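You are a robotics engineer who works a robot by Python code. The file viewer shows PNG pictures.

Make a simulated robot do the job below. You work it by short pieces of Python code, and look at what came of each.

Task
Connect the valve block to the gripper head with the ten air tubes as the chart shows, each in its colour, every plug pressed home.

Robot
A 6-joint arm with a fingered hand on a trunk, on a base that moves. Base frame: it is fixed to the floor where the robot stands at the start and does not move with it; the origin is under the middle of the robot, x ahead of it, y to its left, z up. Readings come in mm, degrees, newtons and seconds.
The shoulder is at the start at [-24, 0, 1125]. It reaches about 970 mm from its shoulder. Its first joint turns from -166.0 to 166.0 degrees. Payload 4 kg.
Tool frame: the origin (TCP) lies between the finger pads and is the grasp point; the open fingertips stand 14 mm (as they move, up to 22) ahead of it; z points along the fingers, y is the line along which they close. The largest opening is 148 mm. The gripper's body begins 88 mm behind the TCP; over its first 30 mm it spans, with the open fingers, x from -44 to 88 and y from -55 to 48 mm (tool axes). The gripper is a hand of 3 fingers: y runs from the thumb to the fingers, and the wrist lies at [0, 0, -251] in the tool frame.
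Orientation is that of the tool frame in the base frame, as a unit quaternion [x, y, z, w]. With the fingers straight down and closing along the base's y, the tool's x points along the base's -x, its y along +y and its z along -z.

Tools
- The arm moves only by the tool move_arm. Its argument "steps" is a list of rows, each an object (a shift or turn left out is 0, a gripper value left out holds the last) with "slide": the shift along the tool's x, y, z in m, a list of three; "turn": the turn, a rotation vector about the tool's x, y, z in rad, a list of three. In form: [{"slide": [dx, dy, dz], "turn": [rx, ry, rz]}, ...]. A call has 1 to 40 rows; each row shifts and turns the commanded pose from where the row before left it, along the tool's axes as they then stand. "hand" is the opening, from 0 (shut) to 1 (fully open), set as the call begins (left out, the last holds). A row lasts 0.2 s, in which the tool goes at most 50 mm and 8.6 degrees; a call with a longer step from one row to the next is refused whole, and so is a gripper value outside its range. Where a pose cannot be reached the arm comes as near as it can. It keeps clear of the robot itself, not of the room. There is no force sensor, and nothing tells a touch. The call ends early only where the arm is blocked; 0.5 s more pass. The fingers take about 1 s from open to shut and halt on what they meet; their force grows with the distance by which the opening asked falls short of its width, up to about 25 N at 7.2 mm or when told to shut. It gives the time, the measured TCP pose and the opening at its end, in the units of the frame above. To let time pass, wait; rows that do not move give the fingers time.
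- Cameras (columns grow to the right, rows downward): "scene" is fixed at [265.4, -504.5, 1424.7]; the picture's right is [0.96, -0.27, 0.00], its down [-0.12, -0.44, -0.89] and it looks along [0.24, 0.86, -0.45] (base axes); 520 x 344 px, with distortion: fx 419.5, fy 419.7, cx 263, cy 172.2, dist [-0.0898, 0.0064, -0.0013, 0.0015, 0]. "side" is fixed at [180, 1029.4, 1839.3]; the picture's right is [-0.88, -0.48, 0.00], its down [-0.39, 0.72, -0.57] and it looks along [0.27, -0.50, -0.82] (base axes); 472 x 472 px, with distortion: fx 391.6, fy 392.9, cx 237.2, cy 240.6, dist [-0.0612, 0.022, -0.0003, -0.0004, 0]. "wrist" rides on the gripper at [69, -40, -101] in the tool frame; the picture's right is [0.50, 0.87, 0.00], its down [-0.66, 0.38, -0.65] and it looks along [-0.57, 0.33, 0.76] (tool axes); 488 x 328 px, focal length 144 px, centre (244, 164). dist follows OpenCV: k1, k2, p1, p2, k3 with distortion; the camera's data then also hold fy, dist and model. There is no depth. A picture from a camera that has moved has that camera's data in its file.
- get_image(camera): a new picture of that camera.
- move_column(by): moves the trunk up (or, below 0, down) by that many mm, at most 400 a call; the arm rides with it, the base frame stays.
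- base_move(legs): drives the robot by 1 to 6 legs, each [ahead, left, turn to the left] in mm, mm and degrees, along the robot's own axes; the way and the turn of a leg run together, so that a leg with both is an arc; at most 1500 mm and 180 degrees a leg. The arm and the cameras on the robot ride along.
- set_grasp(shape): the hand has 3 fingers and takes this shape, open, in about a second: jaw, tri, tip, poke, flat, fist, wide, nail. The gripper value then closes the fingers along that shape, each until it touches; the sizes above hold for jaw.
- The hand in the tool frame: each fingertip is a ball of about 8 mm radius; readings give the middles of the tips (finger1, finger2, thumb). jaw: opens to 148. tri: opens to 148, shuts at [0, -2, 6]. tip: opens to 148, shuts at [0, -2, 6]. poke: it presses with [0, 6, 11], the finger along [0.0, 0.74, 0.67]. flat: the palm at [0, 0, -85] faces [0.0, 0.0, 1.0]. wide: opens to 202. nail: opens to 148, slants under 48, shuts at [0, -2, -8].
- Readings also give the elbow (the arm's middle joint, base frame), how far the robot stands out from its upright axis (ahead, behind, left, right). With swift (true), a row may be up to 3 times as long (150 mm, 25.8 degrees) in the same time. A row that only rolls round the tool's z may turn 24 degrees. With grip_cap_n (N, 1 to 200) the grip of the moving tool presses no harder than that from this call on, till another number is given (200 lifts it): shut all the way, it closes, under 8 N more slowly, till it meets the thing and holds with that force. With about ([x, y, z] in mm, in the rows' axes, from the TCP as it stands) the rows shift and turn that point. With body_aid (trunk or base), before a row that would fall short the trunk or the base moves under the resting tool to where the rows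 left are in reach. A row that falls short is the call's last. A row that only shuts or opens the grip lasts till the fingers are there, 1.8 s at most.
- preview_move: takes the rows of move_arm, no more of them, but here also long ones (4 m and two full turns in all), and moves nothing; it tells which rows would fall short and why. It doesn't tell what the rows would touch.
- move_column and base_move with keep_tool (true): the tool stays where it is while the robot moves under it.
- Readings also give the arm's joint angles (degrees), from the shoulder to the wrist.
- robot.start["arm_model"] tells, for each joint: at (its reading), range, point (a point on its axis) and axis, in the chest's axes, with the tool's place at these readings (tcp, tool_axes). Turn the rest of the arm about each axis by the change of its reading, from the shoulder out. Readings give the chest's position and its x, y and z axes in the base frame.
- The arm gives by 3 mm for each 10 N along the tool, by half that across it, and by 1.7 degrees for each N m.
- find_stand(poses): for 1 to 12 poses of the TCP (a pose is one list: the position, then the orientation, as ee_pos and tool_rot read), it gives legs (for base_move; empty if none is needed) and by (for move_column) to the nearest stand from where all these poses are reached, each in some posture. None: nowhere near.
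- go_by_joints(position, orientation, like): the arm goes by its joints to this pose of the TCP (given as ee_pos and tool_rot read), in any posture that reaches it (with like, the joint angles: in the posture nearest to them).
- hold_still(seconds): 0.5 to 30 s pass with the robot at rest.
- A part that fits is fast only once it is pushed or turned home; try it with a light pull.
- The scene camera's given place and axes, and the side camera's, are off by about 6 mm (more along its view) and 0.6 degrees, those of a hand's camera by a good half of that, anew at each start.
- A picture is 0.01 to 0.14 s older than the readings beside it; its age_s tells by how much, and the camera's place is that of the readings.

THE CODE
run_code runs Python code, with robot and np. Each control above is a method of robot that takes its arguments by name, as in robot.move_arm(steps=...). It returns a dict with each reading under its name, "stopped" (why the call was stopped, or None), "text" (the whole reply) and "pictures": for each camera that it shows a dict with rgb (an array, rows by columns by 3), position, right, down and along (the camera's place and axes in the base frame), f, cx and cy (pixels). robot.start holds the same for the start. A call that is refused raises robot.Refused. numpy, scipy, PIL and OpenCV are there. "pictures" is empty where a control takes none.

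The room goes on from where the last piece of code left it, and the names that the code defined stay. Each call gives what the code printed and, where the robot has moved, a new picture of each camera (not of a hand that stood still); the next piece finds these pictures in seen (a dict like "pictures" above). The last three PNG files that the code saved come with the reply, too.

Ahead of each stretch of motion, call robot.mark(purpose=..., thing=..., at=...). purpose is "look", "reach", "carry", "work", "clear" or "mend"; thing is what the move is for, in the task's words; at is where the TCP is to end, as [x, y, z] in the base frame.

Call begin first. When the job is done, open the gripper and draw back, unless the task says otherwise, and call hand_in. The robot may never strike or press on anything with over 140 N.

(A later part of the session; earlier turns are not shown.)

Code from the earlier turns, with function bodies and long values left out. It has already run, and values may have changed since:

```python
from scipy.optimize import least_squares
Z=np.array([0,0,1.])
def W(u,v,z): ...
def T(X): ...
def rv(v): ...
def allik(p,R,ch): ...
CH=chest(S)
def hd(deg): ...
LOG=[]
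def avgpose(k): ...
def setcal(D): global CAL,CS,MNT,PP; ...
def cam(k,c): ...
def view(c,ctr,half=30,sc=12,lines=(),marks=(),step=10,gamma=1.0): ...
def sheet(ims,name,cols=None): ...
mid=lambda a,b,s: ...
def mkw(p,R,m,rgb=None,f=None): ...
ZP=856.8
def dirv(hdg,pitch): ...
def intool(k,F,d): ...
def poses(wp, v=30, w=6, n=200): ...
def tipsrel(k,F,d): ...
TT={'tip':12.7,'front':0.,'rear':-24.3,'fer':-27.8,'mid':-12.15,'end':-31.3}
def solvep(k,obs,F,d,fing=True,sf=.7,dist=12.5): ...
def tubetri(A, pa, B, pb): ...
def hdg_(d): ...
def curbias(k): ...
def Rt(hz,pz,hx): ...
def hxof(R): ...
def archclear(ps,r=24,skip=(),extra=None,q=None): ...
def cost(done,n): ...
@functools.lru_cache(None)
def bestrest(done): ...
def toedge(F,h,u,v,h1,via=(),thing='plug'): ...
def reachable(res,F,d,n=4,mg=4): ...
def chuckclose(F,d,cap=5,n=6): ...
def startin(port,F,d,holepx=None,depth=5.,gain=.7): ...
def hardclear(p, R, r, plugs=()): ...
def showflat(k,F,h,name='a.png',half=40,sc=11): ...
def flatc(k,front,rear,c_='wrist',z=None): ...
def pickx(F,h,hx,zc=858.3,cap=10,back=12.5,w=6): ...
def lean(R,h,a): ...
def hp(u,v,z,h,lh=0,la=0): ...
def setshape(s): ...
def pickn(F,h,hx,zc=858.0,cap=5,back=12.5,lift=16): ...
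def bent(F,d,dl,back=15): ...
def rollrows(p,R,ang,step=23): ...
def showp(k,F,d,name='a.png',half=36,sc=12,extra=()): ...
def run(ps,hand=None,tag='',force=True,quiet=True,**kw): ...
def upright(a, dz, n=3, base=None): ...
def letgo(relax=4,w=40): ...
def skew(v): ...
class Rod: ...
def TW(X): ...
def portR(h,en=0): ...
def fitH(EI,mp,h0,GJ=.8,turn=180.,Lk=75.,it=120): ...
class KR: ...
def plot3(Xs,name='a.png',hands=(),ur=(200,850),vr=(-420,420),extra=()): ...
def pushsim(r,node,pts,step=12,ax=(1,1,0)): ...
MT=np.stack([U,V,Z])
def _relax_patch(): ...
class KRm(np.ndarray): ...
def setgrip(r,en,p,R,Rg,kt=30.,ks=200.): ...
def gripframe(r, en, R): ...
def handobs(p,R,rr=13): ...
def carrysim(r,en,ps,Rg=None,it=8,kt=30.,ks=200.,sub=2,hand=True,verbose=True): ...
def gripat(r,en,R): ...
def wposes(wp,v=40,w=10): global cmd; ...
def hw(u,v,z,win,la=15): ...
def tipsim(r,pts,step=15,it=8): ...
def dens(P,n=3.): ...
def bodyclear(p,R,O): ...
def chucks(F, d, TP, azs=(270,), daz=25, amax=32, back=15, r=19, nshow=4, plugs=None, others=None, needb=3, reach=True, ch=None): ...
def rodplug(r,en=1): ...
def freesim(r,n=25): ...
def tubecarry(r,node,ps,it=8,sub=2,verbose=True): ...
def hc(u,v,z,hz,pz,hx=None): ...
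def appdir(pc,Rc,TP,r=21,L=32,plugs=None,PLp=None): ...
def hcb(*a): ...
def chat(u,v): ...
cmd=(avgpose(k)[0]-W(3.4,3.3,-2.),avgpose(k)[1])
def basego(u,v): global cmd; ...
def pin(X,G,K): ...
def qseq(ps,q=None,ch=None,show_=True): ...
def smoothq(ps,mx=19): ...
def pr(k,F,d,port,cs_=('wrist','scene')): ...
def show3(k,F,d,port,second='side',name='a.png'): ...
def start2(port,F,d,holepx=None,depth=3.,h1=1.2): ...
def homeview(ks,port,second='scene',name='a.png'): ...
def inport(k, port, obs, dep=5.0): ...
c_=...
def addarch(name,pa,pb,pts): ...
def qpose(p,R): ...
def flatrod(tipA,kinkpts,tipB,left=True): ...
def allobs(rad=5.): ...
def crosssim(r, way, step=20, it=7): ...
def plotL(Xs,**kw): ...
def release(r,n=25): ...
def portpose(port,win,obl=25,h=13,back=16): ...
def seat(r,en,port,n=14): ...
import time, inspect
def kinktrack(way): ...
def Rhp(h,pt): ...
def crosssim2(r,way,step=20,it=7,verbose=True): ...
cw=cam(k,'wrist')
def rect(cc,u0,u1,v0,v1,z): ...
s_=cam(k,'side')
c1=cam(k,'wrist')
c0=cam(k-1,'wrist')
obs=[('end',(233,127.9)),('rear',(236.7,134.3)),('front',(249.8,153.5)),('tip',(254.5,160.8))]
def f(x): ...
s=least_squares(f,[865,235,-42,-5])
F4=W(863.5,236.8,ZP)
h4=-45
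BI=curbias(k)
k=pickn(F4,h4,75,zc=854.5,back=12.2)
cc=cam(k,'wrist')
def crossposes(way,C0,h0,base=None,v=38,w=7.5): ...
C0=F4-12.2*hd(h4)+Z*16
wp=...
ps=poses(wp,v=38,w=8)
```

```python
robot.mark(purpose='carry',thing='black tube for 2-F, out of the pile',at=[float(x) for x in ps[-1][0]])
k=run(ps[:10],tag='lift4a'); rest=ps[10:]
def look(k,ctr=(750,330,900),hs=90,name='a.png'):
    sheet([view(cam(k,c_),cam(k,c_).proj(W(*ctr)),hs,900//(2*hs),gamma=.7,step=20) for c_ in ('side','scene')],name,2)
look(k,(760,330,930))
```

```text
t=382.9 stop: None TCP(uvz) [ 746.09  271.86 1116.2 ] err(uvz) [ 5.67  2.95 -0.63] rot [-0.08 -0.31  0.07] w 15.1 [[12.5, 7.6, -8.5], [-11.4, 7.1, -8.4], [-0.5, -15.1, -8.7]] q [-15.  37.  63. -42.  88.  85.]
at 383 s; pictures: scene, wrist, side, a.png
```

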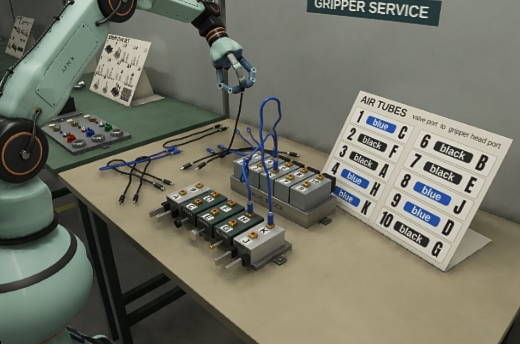

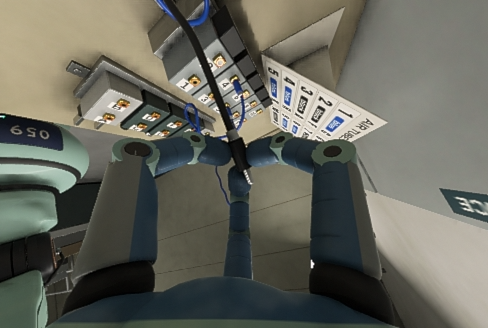

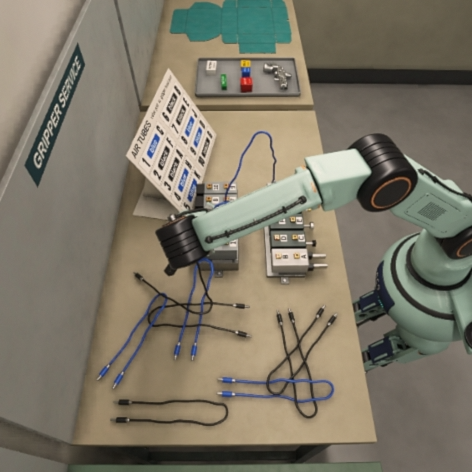

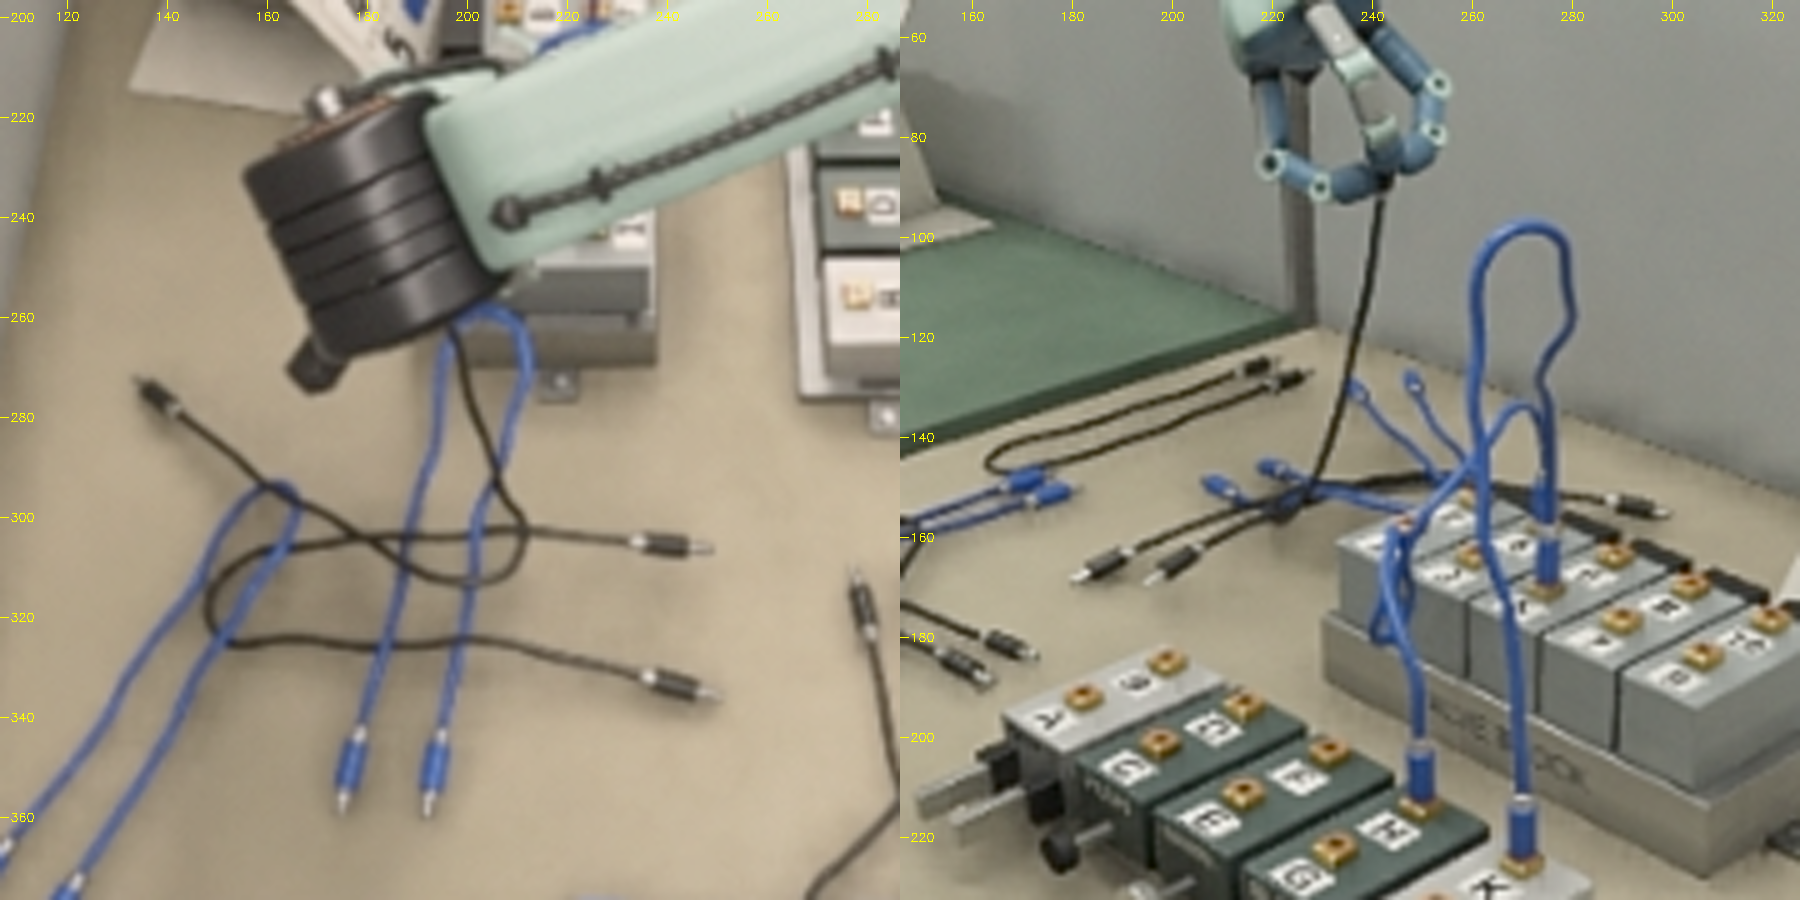

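```python
s_=cam(k,'side'); c_=cam(k,'scene'); cw=cam(k,'wrist')
sheet([view(s_,(190,305),44,11,gamma=.8,step=10),view(c_,(228,152),32,15,gamma=.7,step=10)],'a.png',2)
sheet([view(cw,(240,160),36,13,gamma=.55),view(cw,(185,40),40,12,gamma=.55)],'b.png',2)
```

```text
Traceback (most recent call last):
  File "code263", line 1, in <module>
    s_=cam(k,'side'); c_=cam(k,'scene'); cw=cam(k,'wrist')
                                            ~~~^^^^^^^^^^^
  File "code13", line 8, in cam
    if c=='wrist': return mkw(*avgpose(k),MNT,pic(k,c))
                          ~~~^^^^^^^^^^^^^^^^^^^^^^^^^^
  File "code22", line 60, in mkw
    c=C0['wrist'].copy(); c.p=p+R@MP; c.R=MR@R.T; c=c.adj(m); c.rgb=rgb; c.cx=243.5+f[1]; c.cy=163.5+f[2]; c.fx=c.fy=144.3+f[0]; return c
      ~~^^^^^^^^^
IndexError: only integers, slices (`:`), ellipsis (`...`), numpy.newaxis (`None`) and integer or boolean arrays are valid indices
at 383 s; pictures: none, as the robot has not moved
```

```python
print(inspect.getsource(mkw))
import types
users=[n for n,f in globals().items() if isinstance(f,types.FunctionType) and 'C0' in f.__code__.co_names]; print(users)
c=CS['side']; print(type(c),c.__dict__.keys(), c.dist if hasattr(c,'dist') else None)
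print({kk:(vv if not hasattr(vv,'shape') or vv.size<10 else vv.shape) for kk,vv in c1.__dict__.items()})
allg=set()
for n,f in list(globals().items()):
    if isinstance(f,types.FunctionType):
        def names(co):
            s=set(co.co_names)
            for x in co.co_consts:
                if isinstance(x,types.CodeType): s|=names(x)
            return s
        allg|={x for x in names(f.__code__) if x in globals() and not callable(globals()[x]) and not isinstance(globals()[x],types.ModuleType)}
print(sorted(allg))
```

```text
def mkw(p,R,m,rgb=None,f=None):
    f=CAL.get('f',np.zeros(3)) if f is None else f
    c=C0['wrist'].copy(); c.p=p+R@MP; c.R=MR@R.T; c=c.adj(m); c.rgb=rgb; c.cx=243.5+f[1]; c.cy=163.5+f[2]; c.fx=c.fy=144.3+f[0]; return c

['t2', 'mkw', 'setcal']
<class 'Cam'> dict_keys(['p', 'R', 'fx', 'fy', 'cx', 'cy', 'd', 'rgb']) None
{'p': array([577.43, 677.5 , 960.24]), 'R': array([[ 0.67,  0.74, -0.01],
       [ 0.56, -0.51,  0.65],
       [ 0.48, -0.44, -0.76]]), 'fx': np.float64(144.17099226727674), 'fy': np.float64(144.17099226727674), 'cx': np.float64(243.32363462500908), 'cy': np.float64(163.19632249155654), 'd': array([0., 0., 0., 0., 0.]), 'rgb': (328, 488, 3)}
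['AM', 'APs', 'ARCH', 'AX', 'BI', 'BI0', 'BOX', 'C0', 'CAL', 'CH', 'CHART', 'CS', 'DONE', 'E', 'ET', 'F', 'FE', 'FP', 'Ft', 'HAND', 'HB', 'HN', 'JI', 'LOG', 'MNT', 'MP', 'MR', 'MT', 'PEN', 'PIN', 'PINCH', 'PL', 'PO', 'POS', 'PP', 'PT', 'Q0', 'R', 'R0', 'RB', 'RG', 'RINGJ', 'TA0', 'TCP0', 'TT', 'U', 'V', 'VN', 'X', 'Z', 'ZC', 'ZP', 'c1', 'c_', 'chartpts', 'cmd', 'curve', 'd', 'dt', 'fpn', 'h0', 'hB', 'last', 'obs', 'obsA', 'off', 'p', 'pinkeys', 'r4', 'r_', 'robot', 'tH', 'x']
at 383 s; pictures: none, as the robot has not moved
```

```python
C0={'wrist':c1.copy()}
print(np.abs(cam(k-4,'wrist').R-c1.R).max(), [ (i,LOG[i].get('tag')) for i in range(k-5,k+1)])
s_=cam(k,'side'); sc_=cam(k,'scene'); cw=cam(k,'wrist')
sheet([view(s_,(190,305),44,11,gamma=.8,step=10),view(sc_,(228,152),32,15,gamma=.7,step=10)],'a.png',2)
sheet([view(cw,(240,160),36,13,gamma=.55),view(cw,(185,40),40,12,gamma=.55)],'b.png',2)
```

```text
0.0 [(173, 'nail'), (174, 'hover4a'), (175, 'downN'), (176, 'shutN'), (177, 'liftN'), (178, 'lift4a')]
at 383 s; pictures: a.png, b.png
```

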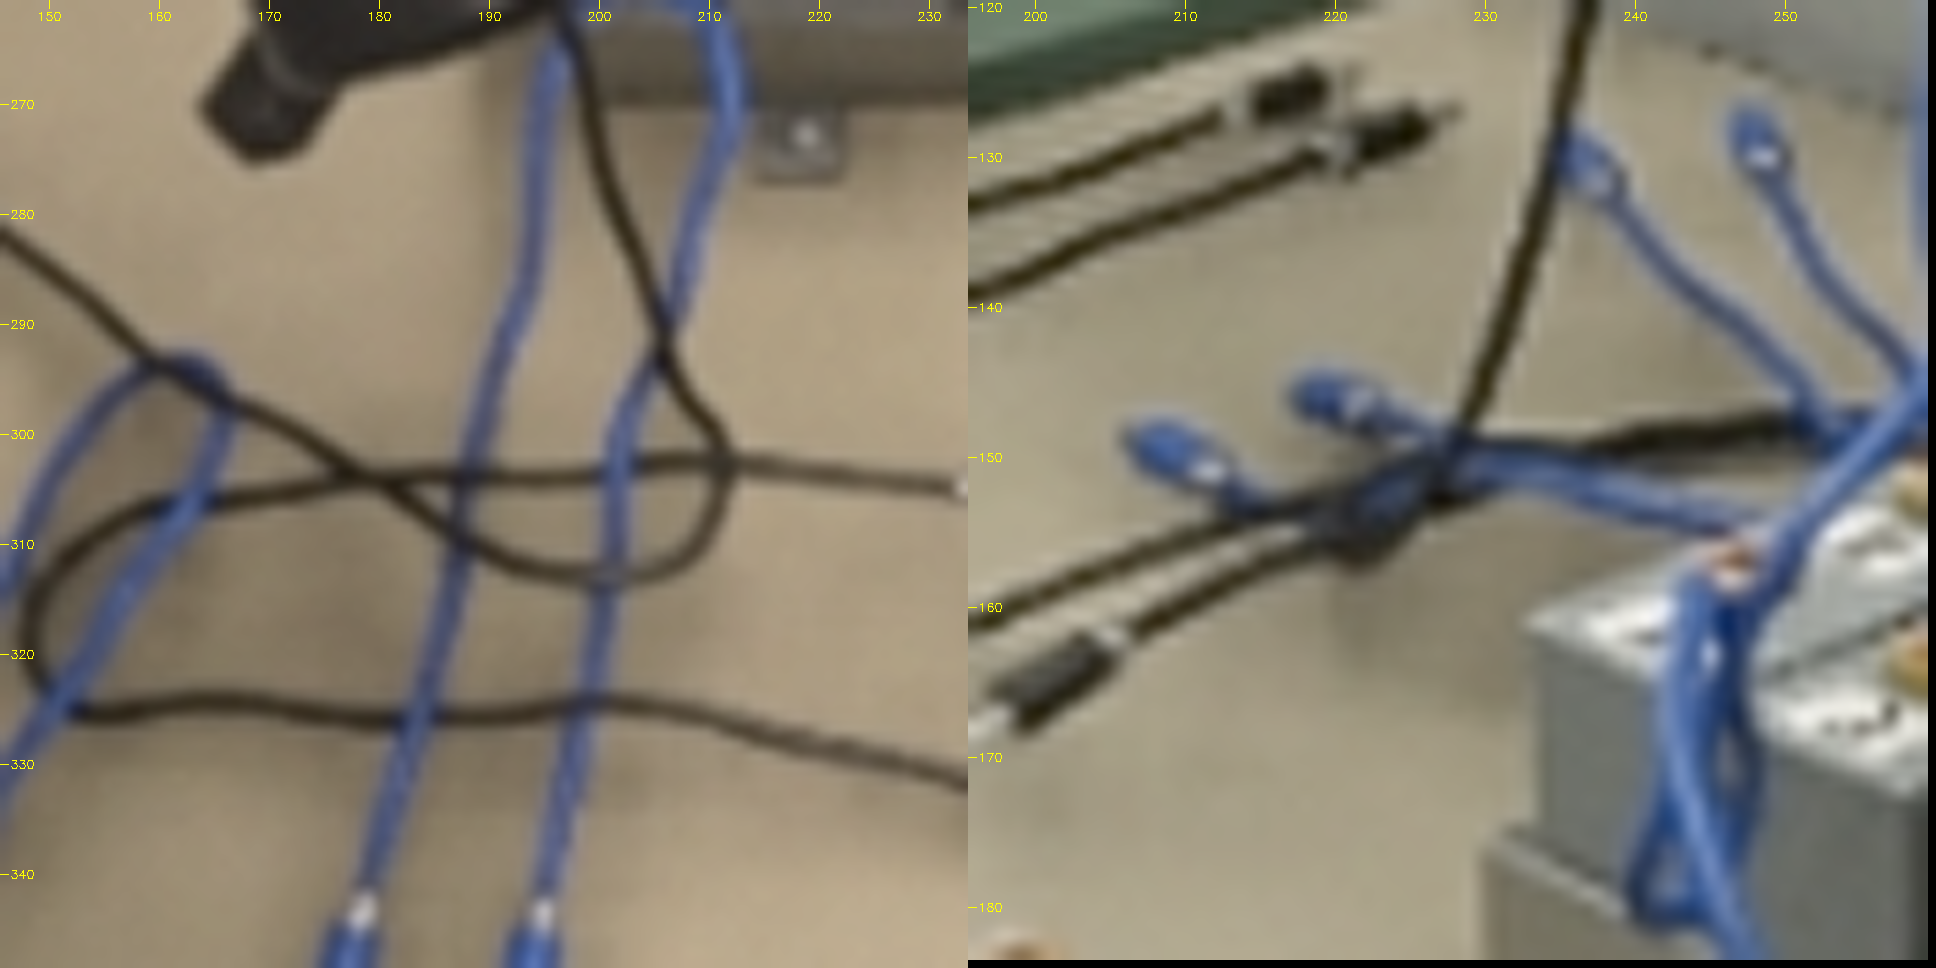

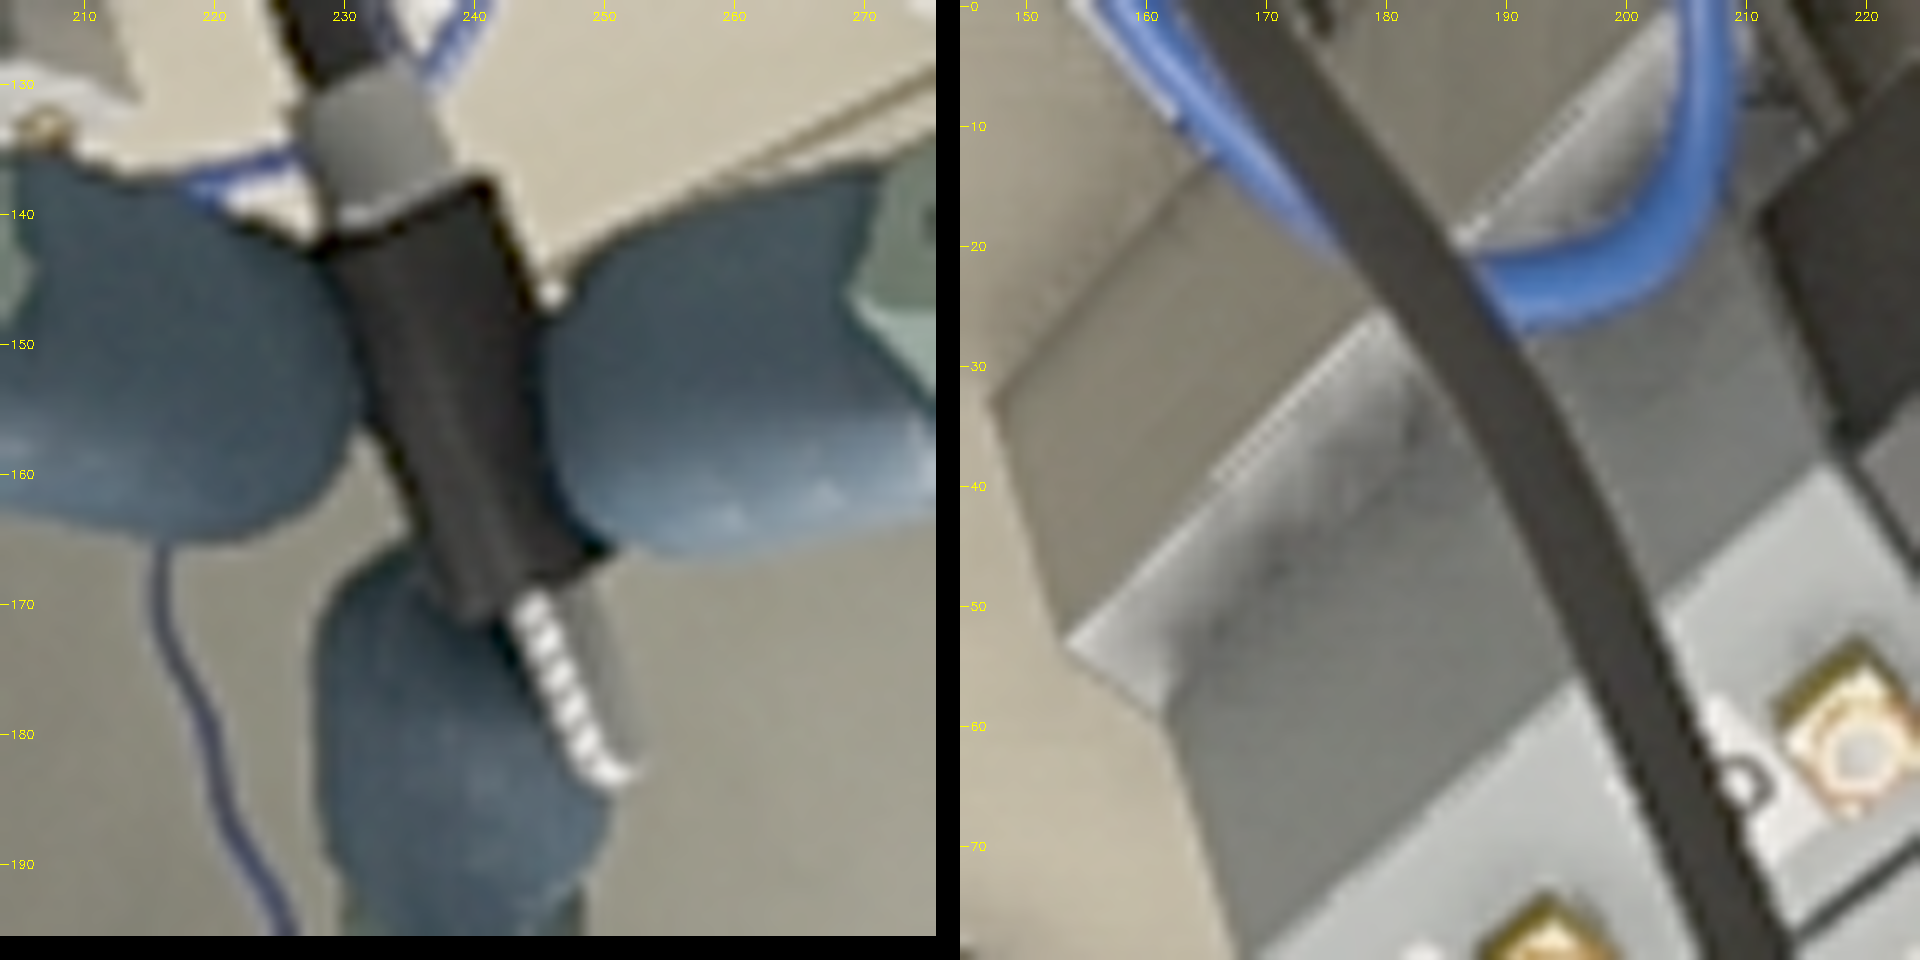

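```python
p0,R0_=cmd; print(T(p0).round(),hdg_(R0_[:,2]),np.degrees(np.arcsin(R0_[2,2])),hxof(R0_))
wp=[(W(715,350,1225),rv(Z*np.radians(20))@R0_)]
ps=poses(wp,v=24,w=6); qseq(ps)
for tgt,yaw in (((700,390,1320),45),((680,400,1400),60)):
    print(allik(W(*tgt),rv(Z*np.radians(yaw))@R0_,CH)[:1])
robot.mark(purpose='carry',thing='black tube for 2-F, out of the pile',at=[float(x) for x in ps[-1][0]])
k=run(ps,tag='lift4b')
def look2(k,ctr,hs=60,hs2=60,name='a.png',gam=.75):
    sheet([view(cam(k,c_),cam(k,c_).proj(W(*ctr)),h_,960//(2*h_),gamma=gam,step=10) for c_,h_ in (('side',hs),('scene',hs2))],name,2)
look2(k,(750,380,930),68,60)
```

```text
[ 740.  269. 1117.] 268.5235607575246 -47.86252557115858 28.16646521793845
j3 [66, 67, 68, 69, 69, 69, 69, 69]
j4 [-42, -43, -43, -44, -44, -45, -45, -45]
j5 [88, 87, 87, 87, 87, 88, 88, 88]
j6 [84, 82, 80, 78, 76, 74, 73, 72]
[array([-30.62,  11.75,  71.82, -45.26,  81.14,  50.61])]
[array([-31.89,   5.23,  67.5 , -41.14,  80.37,  32.3 ])]
t=384.9 stop: None TCP(uvz) [ 719.6   352.77 1222.9 ] err(uvz) [ 4.6   2.77 -2.1 ] rot [-0.15  0.14 -0.16] w 13.5 [[10.6, 7.0, -8.2], [-10.6, 4.9, -9.4], [0.7, -15.7, -9.2]] q [-25.  25.  67. -45.  88.  72.]
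at 385 s; pictures: scene, wrist, side, a.png
```

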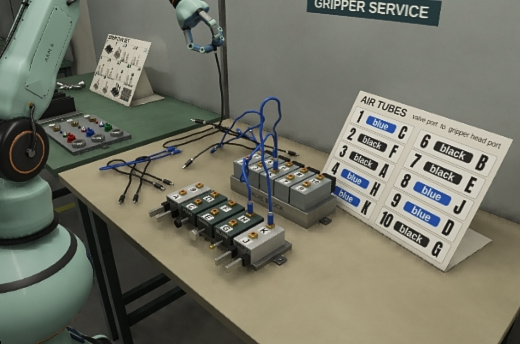

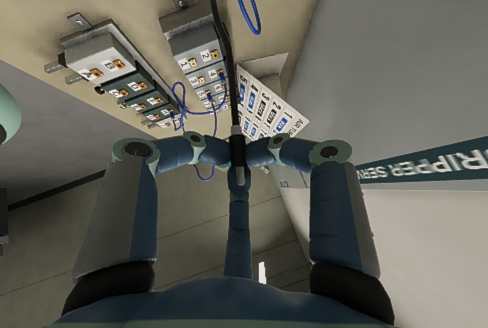

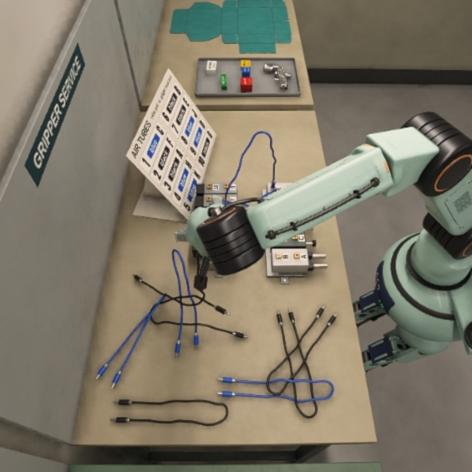

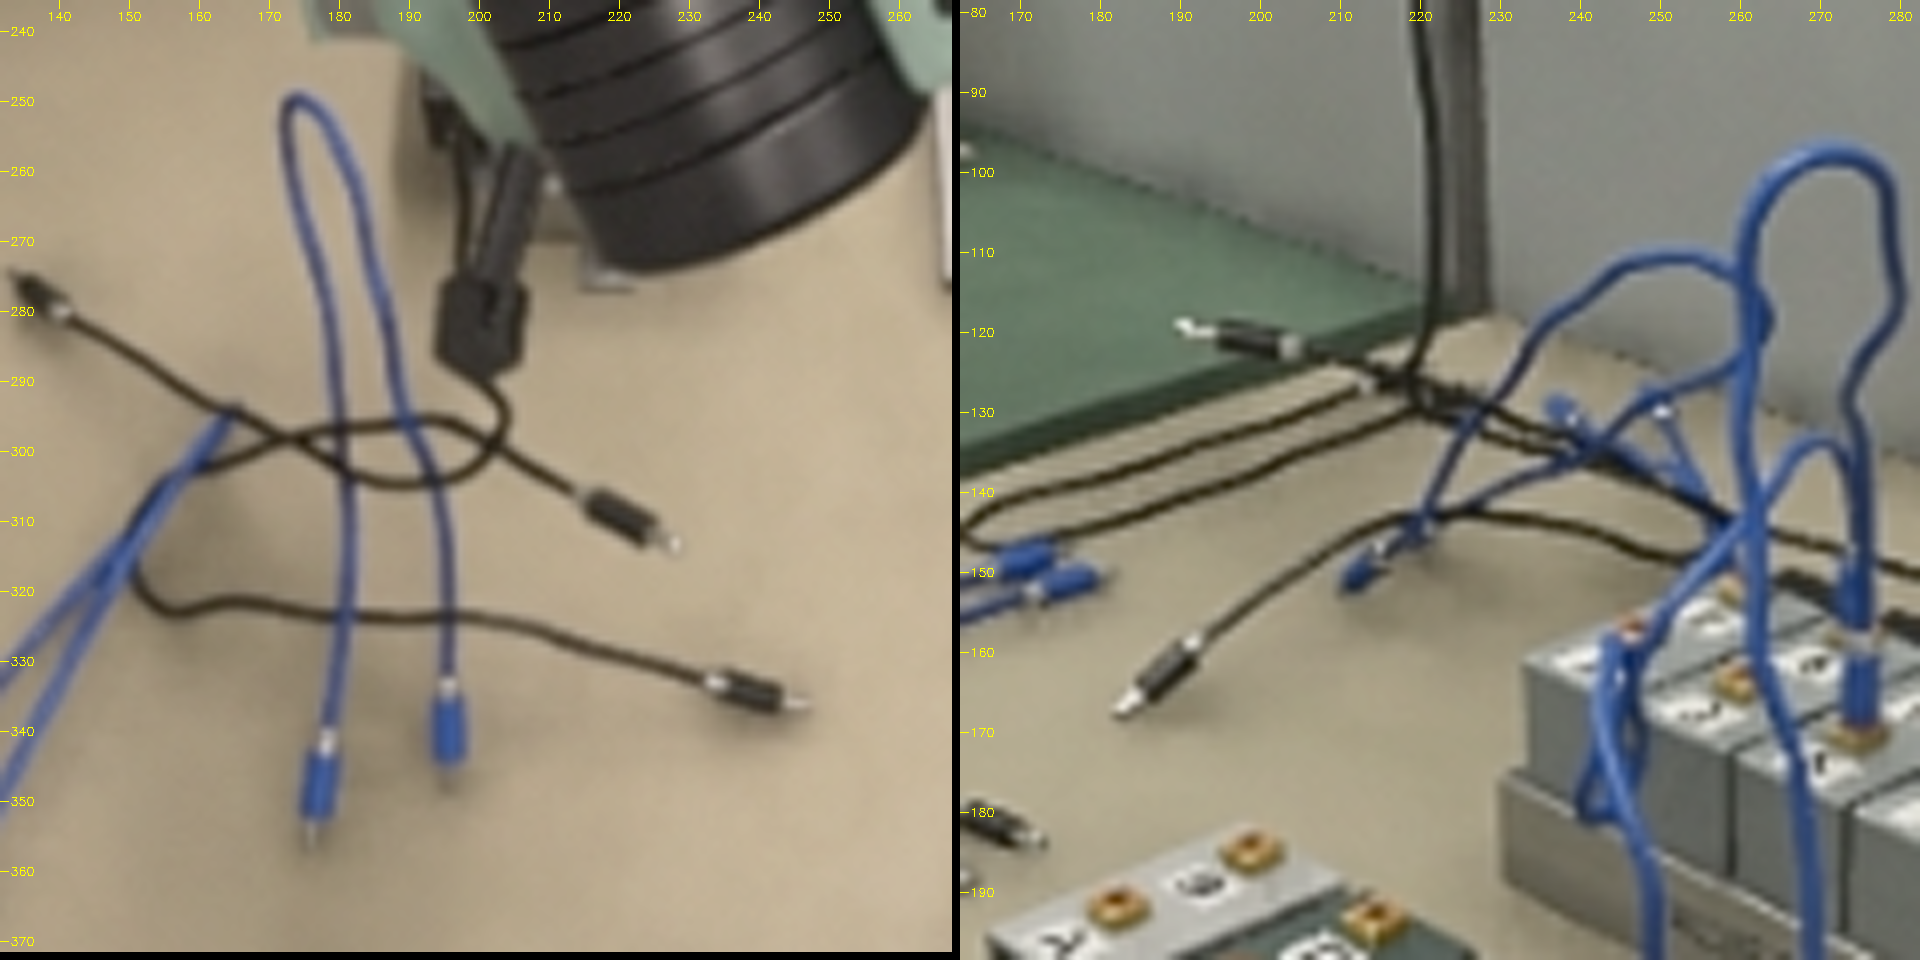

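```python
cw=cam(k,'wrist')
sheet([view(cam(k-1,'wrist'),(240,160),36,13,gamma=.55),view(cw,(240,160),36,13,gamma=.55)],'a.png',2)
p,R=avgpose(k); G=p-8*R[:,2]
F_,d_=solvep(k,[('wrist','tip',(240,184)),('wrist','front',(238.5,166)),('wrist','rear',(236.5,136))],G+Z*10,Z,dist=13.5); intool(k,F_,d_); tipsrel(k,F_,d_); print(T(d_))
```

```text
res [-0.2  0.4  0.2 -0.5 -0.1  0.1 -0.2  0.1  0.1 -1. ]
in tool F [  0.72  -0.94 -13.35] d [-0.48  0.37 -0.8 ] a' -53 az 142
tips: dist to axis [12.4 12.6 12.6] along [-5.9  4.4 -8.8]
[-0.25  0.04  0.97]
at 385 s; pictures: a.png
```

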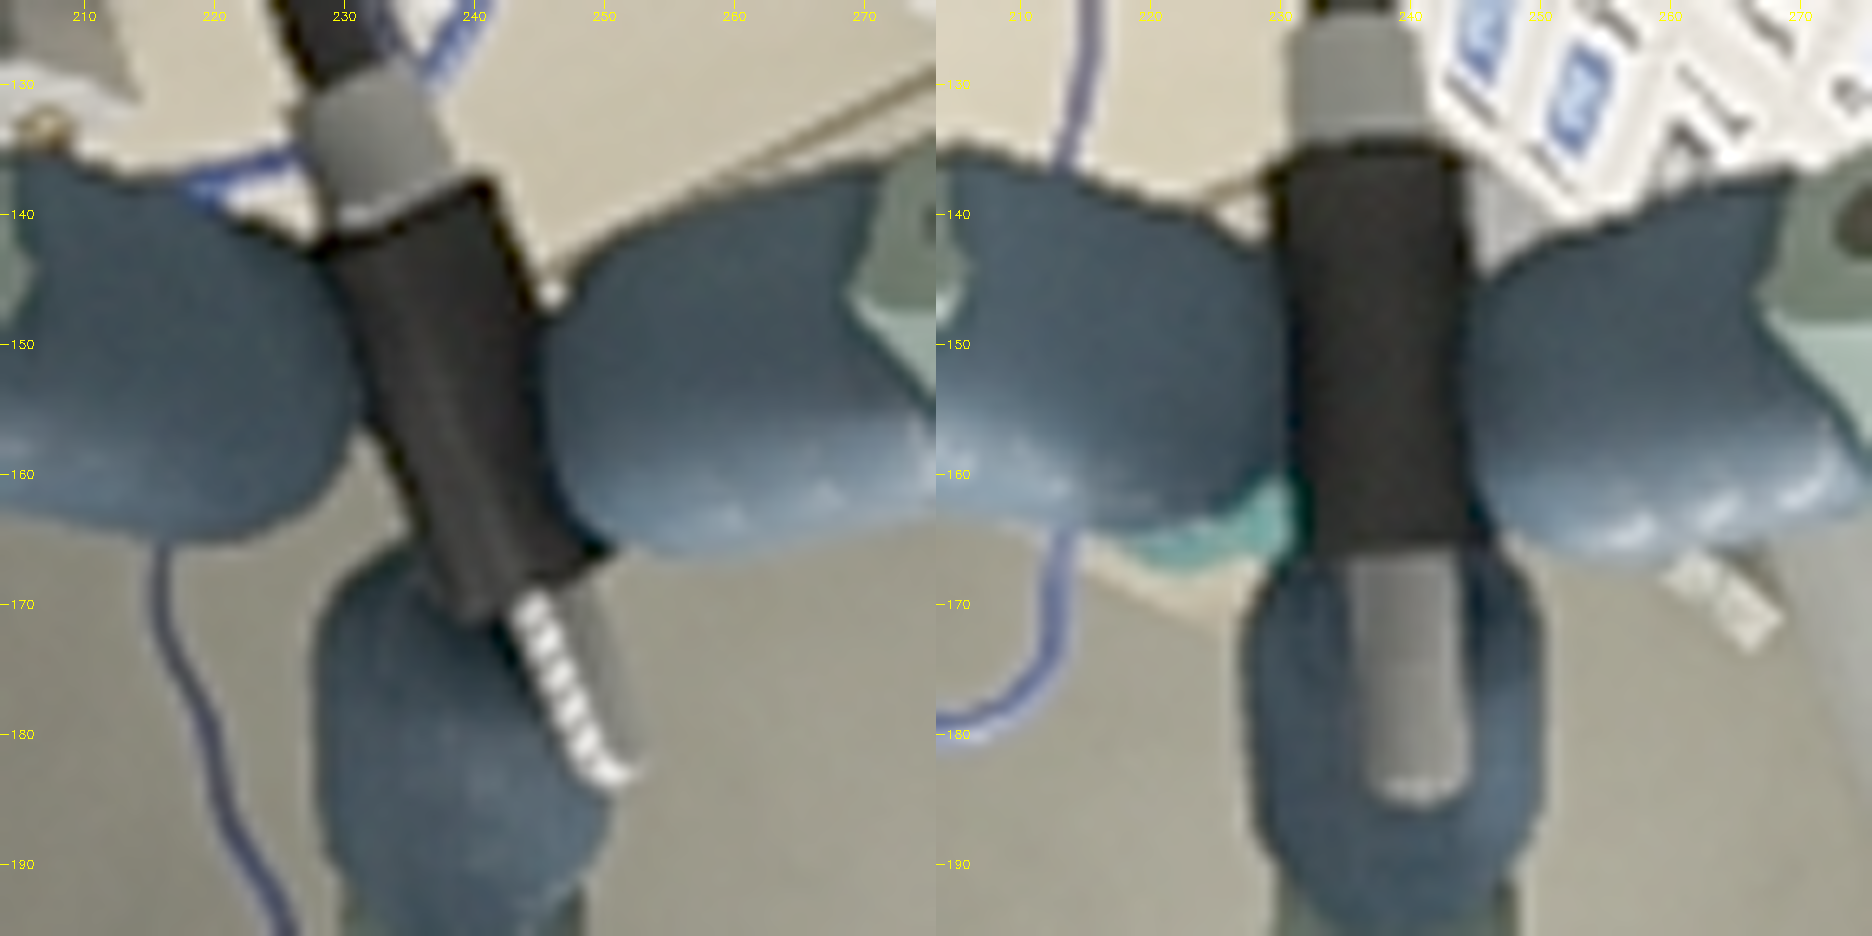

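```python
p0,R0_=cmd; tg=W(625,365,1345)
ps=[(p0+(tg-p0)*t,R0_) for t in (.17,.47,.77,1.)]; qseq(ps)
k=run(ps,tag='lift4c'); look2(k,(720,380,1000),80,80)
```

```text
j3 [70, 70, 69, 68]
j4 [-45, -45, -45, -46]
j5 [90, 94, 98, 102]
j6 [72, 71, 69, 68]
t=387.0 stop: None TCP(uvz) [ 630.97  368.11 1343.2 ] err(uvz) [ 5.97  3.11 -1.8 ] rot [ 0.09  0.11 -0.02] w 13.2 [[11.9, 6.6, -9.5], [-9.6, 6.4, -10.1], [-0.5, -15.0, -9.0]] q [-33.  12.  67. -46. 102.  68.]
at 387 s; pictures: scene, wrist, side, a.png
```

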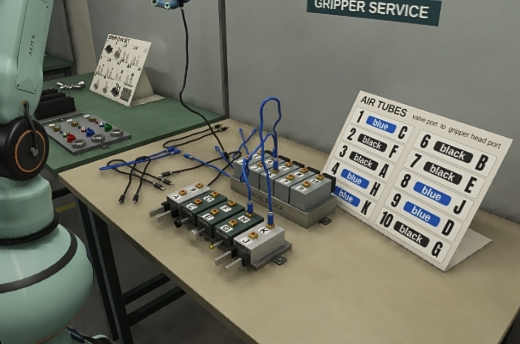

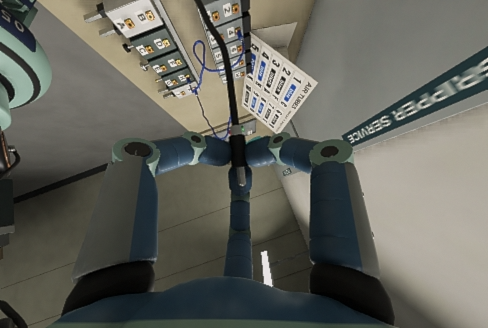

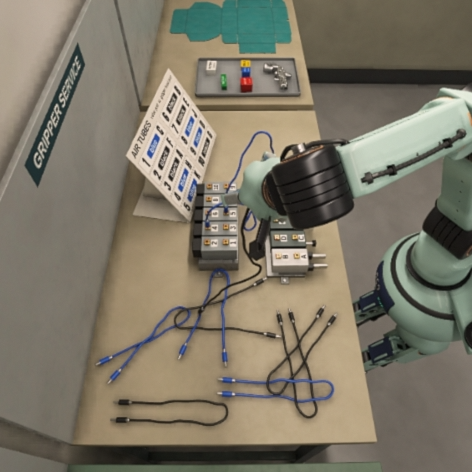

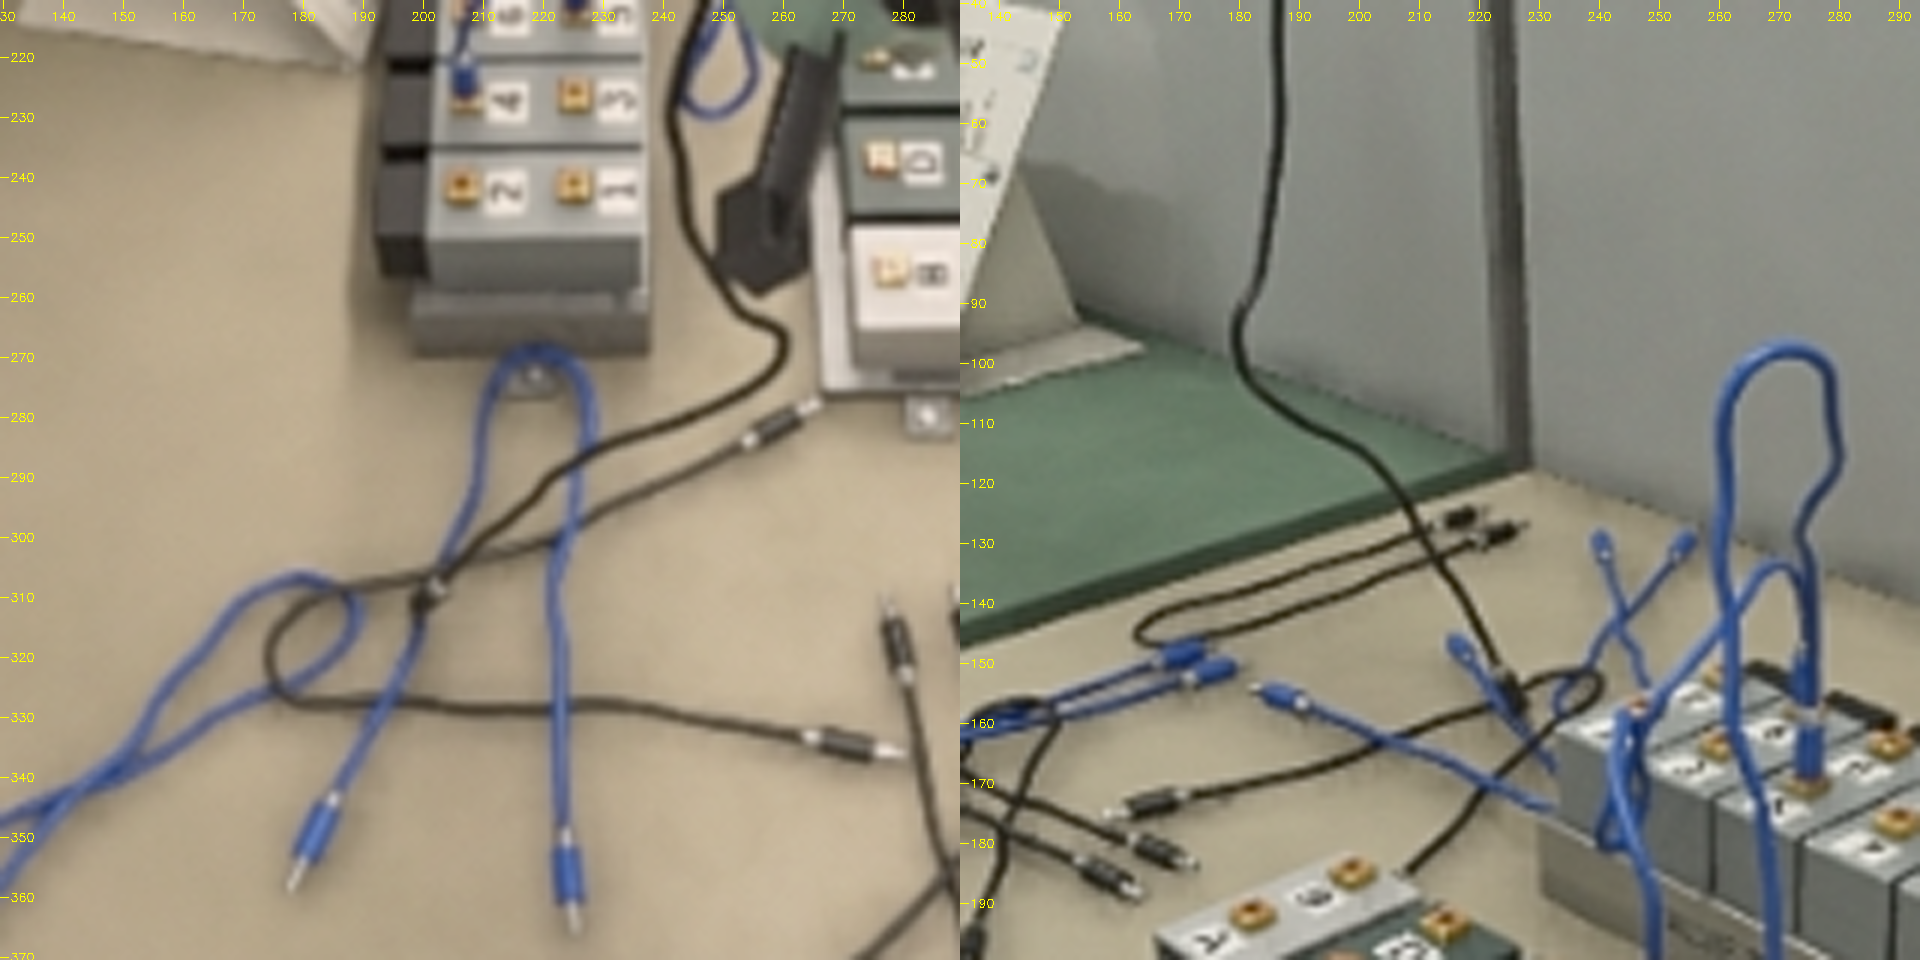

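```python
cw=cam(k,'wrist')
sheet([view(cam(k-1,'wrist'),(240,160),36,13,gamma=.55),view(cw,(240,160),36,13,gamma=.55)],'a.png',2)
sp=[(186,10),(186.5,45),(185,75),(180,95),(186,106),(200,114),(211,131),(219,144),(223.5,152),(225.5,155.5)]
sd=[(250,200),(246,211),(241.5,231),(244,249),(252,262),(260,267),(256,274),(245,280),(222,289),(212,298),(202,308),(199,313)]
P4=tubetri(cam(k,'scene'),sp,cam(k,'side'),sd)
print([m for m in dir(Rod) if not m.startswith('_')])
```

```text
(186, 10) [ 636.  364. 1321.] 2.8
(186.5, 45) [ 645.  385. 1230.] 0.1
(185, 75) [ 630.  381. 1153.] 0.2
(180, 95) [ 613.  389. 1099.] 0.1
(186, 106) [ 607.  355. 1076.] 0.1
(200, 114) [ 671.  382. 1031.] 0.2
(211, 131) [ 631.  282. 1017.] 0.1
(219, 144) [719. 362. 929.] 0.1
(223.5, 152) [735. 363. 897.] 0.1
(225.5, 155.5) [741. 361. 884.] 0.1
['X', 'copy', 'grip', 'relax', 'setcurve', 'setrest']
at 387 s; pictures: a.png
```

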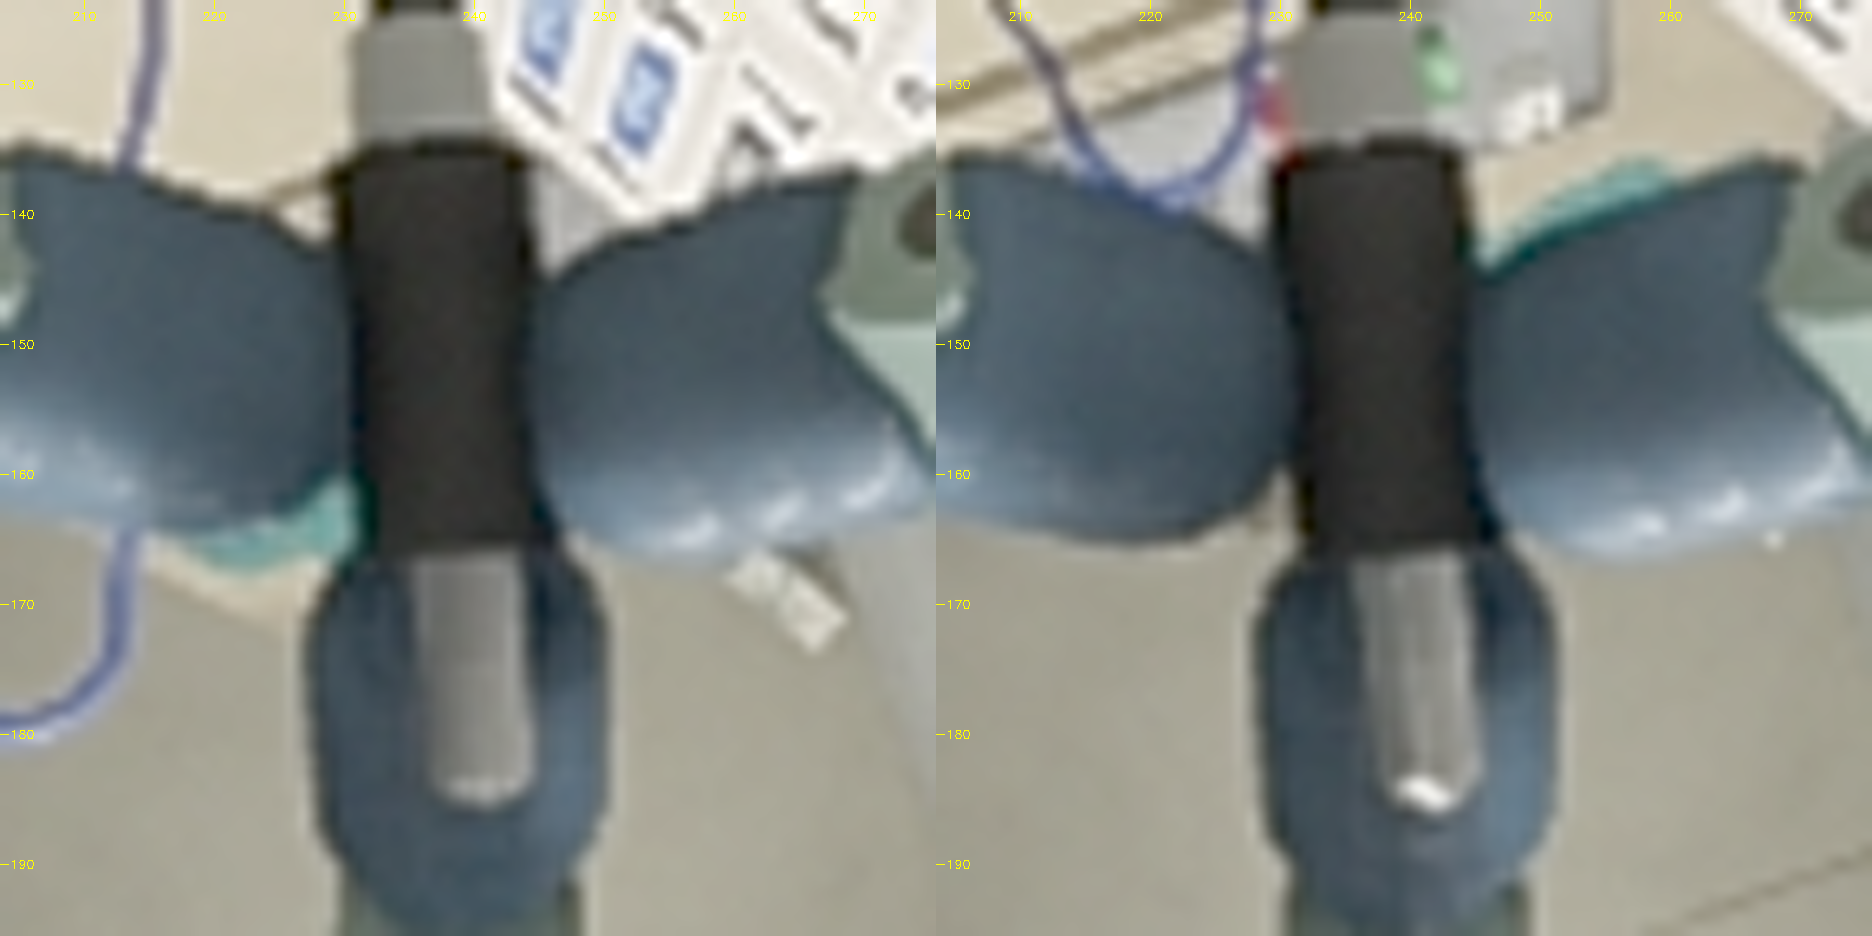

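```python
p,R=avgpose(k); G=p-8*R[:,2]
F_,d_=solvep(k,[('wrist','tip',(241,184)),('wrist','front',(239,166)),('wrist','rear',(236.7,135.6))],G+Z*10,Z,dist=13.5); FtN,dtN=intool(k,F_,d_); print(T(F_),T(d_))
obsP=np.array([T(F_+14*d_),T(F_-31*d_),[645,385,1230],[630,381,1153],[613,385,1099],[620,375,1068],[671,372,1031],[700,366,980],[719,362,929],[741,361,884],[750,360,860]])
best=None
for a in (-40,-20,0,20):
    r=Rod(mp=.08); r.setcurve(obsP,np.array([np.cos(np.radians(a)),np.sin(np.radians(a)),0])); r.grip(0,300.)
    for _ in range(20): r.relax(8)
    X=r.X(); e=np.linalg.norm(dens(X)[None]-obsP[2:,None],axis=2).min(1); print(a,e.round(),X[14].round(),X[-1].round(),np.linalg.norm(r.M[0][0]).round(1))
    if best is None or e.mean()<best[0]: best=(e.mean(),r)
rH=best[1]
```

```text
res [-0.3  0.5  0.4 -0.6 -0.3  0.1 -0.2  0.1  0.1 -1. ]
in tool F [  1.36  -0.73 -13.78] d [-0.48  0.39 -0.79] a' -52 az 141
[ 628.07  376.76 1352.6 ] [-0.24  0.02  0.97]
-40 [11. 24. 29. 35. 12.  6.  4.  7.  9.] [ 635.  406. 1078.] [753. 359. 817.] 2.2
-20 [12. 20. 14. 16.  5.  3.  3.  7.  9.] [ 627.  389. 1077.] [754. 359. 817.] 2.2
0 [13. 21. 18.  8.  5.  1.  3.  7.  9.] [ 623.  370. 1077.] [754. 359. 817.] 2.3
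20 [14. 26. 35. 25. 13.  3.  2.  7.  9.] [ 626.  351. 1078.] [754. 360. 817.] 2.3
at 387 s; pictures: none, as the robot has not moved
```

```python
print(np.linalg.norm(np.diff(obsP,axis=0),axis=1).sum(), rH.L.sum())
r=Rod(mp=.08); o2=obsP+[0,0,45]; r.setcurve(o2,np.array([1,-.15,0])); r.grip(0,300.)
for _ in range(10): r.relax(8)
Cg,Rg_,kr=r.ends[0]
for t in np.linspace(0,1,7)[1:]:
    r.ends[0]=(Cg-[0,0,45*t],Rg_,kr); r.relax(10)
for _ in range(10): r.relax(8)
X=r.X(); e=np.linalg.norm(dens(X)[None]-obsP[2:,None],axis=2).min(1); print(e.round(),X[14].round(),X[-1].round()); rH=r
def laysim(r,ps,kr=40.,base=None,it=8,verbose=True):
    r=r.copy(); p0,R0=base or cmd; Cg,Re,_=r.ends[0]; Xs=[]; mm=[]; cg=R0.T@(TW(Cg)-p0); dts=[]
    for (pa,Ra),(pb,Rb) in zip([(p0,R0)]+ps[:-1],ps):
        for t in (.5,1):
            p=pa+(pb-pa)*t; R=mid(Ra,Rb,t); r.ends[0]=(T(p+R@cg),MT@R@R0.T@MT.T@Re,kr); r.relax(it)
        Xs.append(r.X()); mm.append(np.linalg.norm(r.M[0][0])); dts.append((MT@R).T@-r.R[0][:,2])
    if verbose:
        dts=np.array(dts); print('moment',np.round(mm).astype(int)); print("a'",np.degrees(np.arcsin(dts[:,2])).round().astype(int)); print('az',(np.degrees(np.arctan2(dts[:,1],dts[:,0]))%360).round().astype(int)); print('kink',Xs[-1][14].round(),'tip2',Xs[-1][-1].round())
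    return r,Xs
print(hdg_(R[:,2]),np.degrees(np.arcsin(R[2,2])),hxof(R))
```

```text
559.4435164910915 595.5999999999999
[13. 25. 44. 24. 39. 42. 42. 49. 51.] [ 552.  389. 1100.] [701. 369. 853.]
288.50285339966246 -47.84166026797268 48.14715642144137
at 387 s; pictures: none, as the robot has not moved
```

```python
def mkrod(sc=1.):
    r=Rod(mp=.08); r.L=r.L.copy(); r.L[1:-1]*=sc; return r
r=mkrod(.935); r.setcurve(obsP+[0,0,12],np.array([1,-.15,0])); r.grip(0,300.)
for _ in range(10): r.relax(8)
Cg,Rg_,kr=r.ends[0]
for t in np.linspace(0,1,4)[1:]:
    r.ends[0]=(Cg-[0,0,12*t],Rg_,kr); r.relax(10)
for _ in range(10): r.relax(8)
X=r.X(); e=np.linalg.norm(dens(X)[None]-obsP[2:,None],axis=2).min(1); print(e.round(),X[14].round(),X[-1].round()); rH=r
R1=Rt(245,-78,-5); R2=Rt(0,-80,-30)
psA=poses([(W(575,365,1260),Rt(265,-62,20)),(W(520,355,1130),R1)],v=42,w=8); qseq(psA)
dB=W(-165,0,0)
psB=[(psA[-1][0]+dB*t,R1) for t in np.linspace(0,1,7)[1:]]
psC=wposes([psB[-1],(W(290,355,1000),Rt(330,-85,-22)),(W(262,355,880),R2)],v=35,w=7)[1:]
qseq(psC,q=qseq(psA,show_=False)[-1],ch=chat(-2,282))
rL,XL=laysim(rH,psA+psB+psC)
rS=release(rL)
n1=len(psA); plotL([XL[0],XL[n1-1],XL[n1+5],XL[-1],rS.X()])
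None
```

```text
[11. 18. 28.  7. 24. 31. 36. 47. 53.] [ 575.  385. 1106.] [699. 368. 864.]
j3 [68, 70, 72, 75, 81, 87, 94, 101, 106, 107]
j4 [-44, -40, -35, -31, -26, -22, -18, -14, -12, -12]
j5 [103, 104, 104, 102, 99, 94, 87, 80, 75, 73]
j6 [71, 78, 84, 91, 98, 104, 110, 115, 117, 118]
j3 [111, 119, 126, 132, 138, 142, 146, 149, 151, 151]
j4 [-11, -10, -9, -9, -10, -12, -18, -36, -77, -104]
j5 [69, 61, 53, 44, 36, 27, 17, 9, 5, 5]
j6 [120, 124, 128, 132, 137, 142, 150, 171, 213, 241]
moment [ 4  4  5  5  6  7  8  9  9  9  8  6  5  4  3  2  3  1  4  7 10 12 15 16 16 14]
a' [-51 -52 -53 -53 -54 -55 -56 -58 -59 -60 -59 -58 -58 -56 -55 -55 -55 -53 -47 -42 -38 -35 -32 -32 -34 -37]
az [132 131 130 129 127 125 124 122 122 122 126 130 133 136 139 140 139 141 142 143 144 146 148 152 153 149]
kink [423. 441. 855.] tip2 [655. 364. 853.]
  released: plug mid [314. 263. 824.] hdg 236 pitch -31 kink [410. 477. 871.] other [641. 342. 854.] step 0.12
at 387 s; pictures: a.png
```

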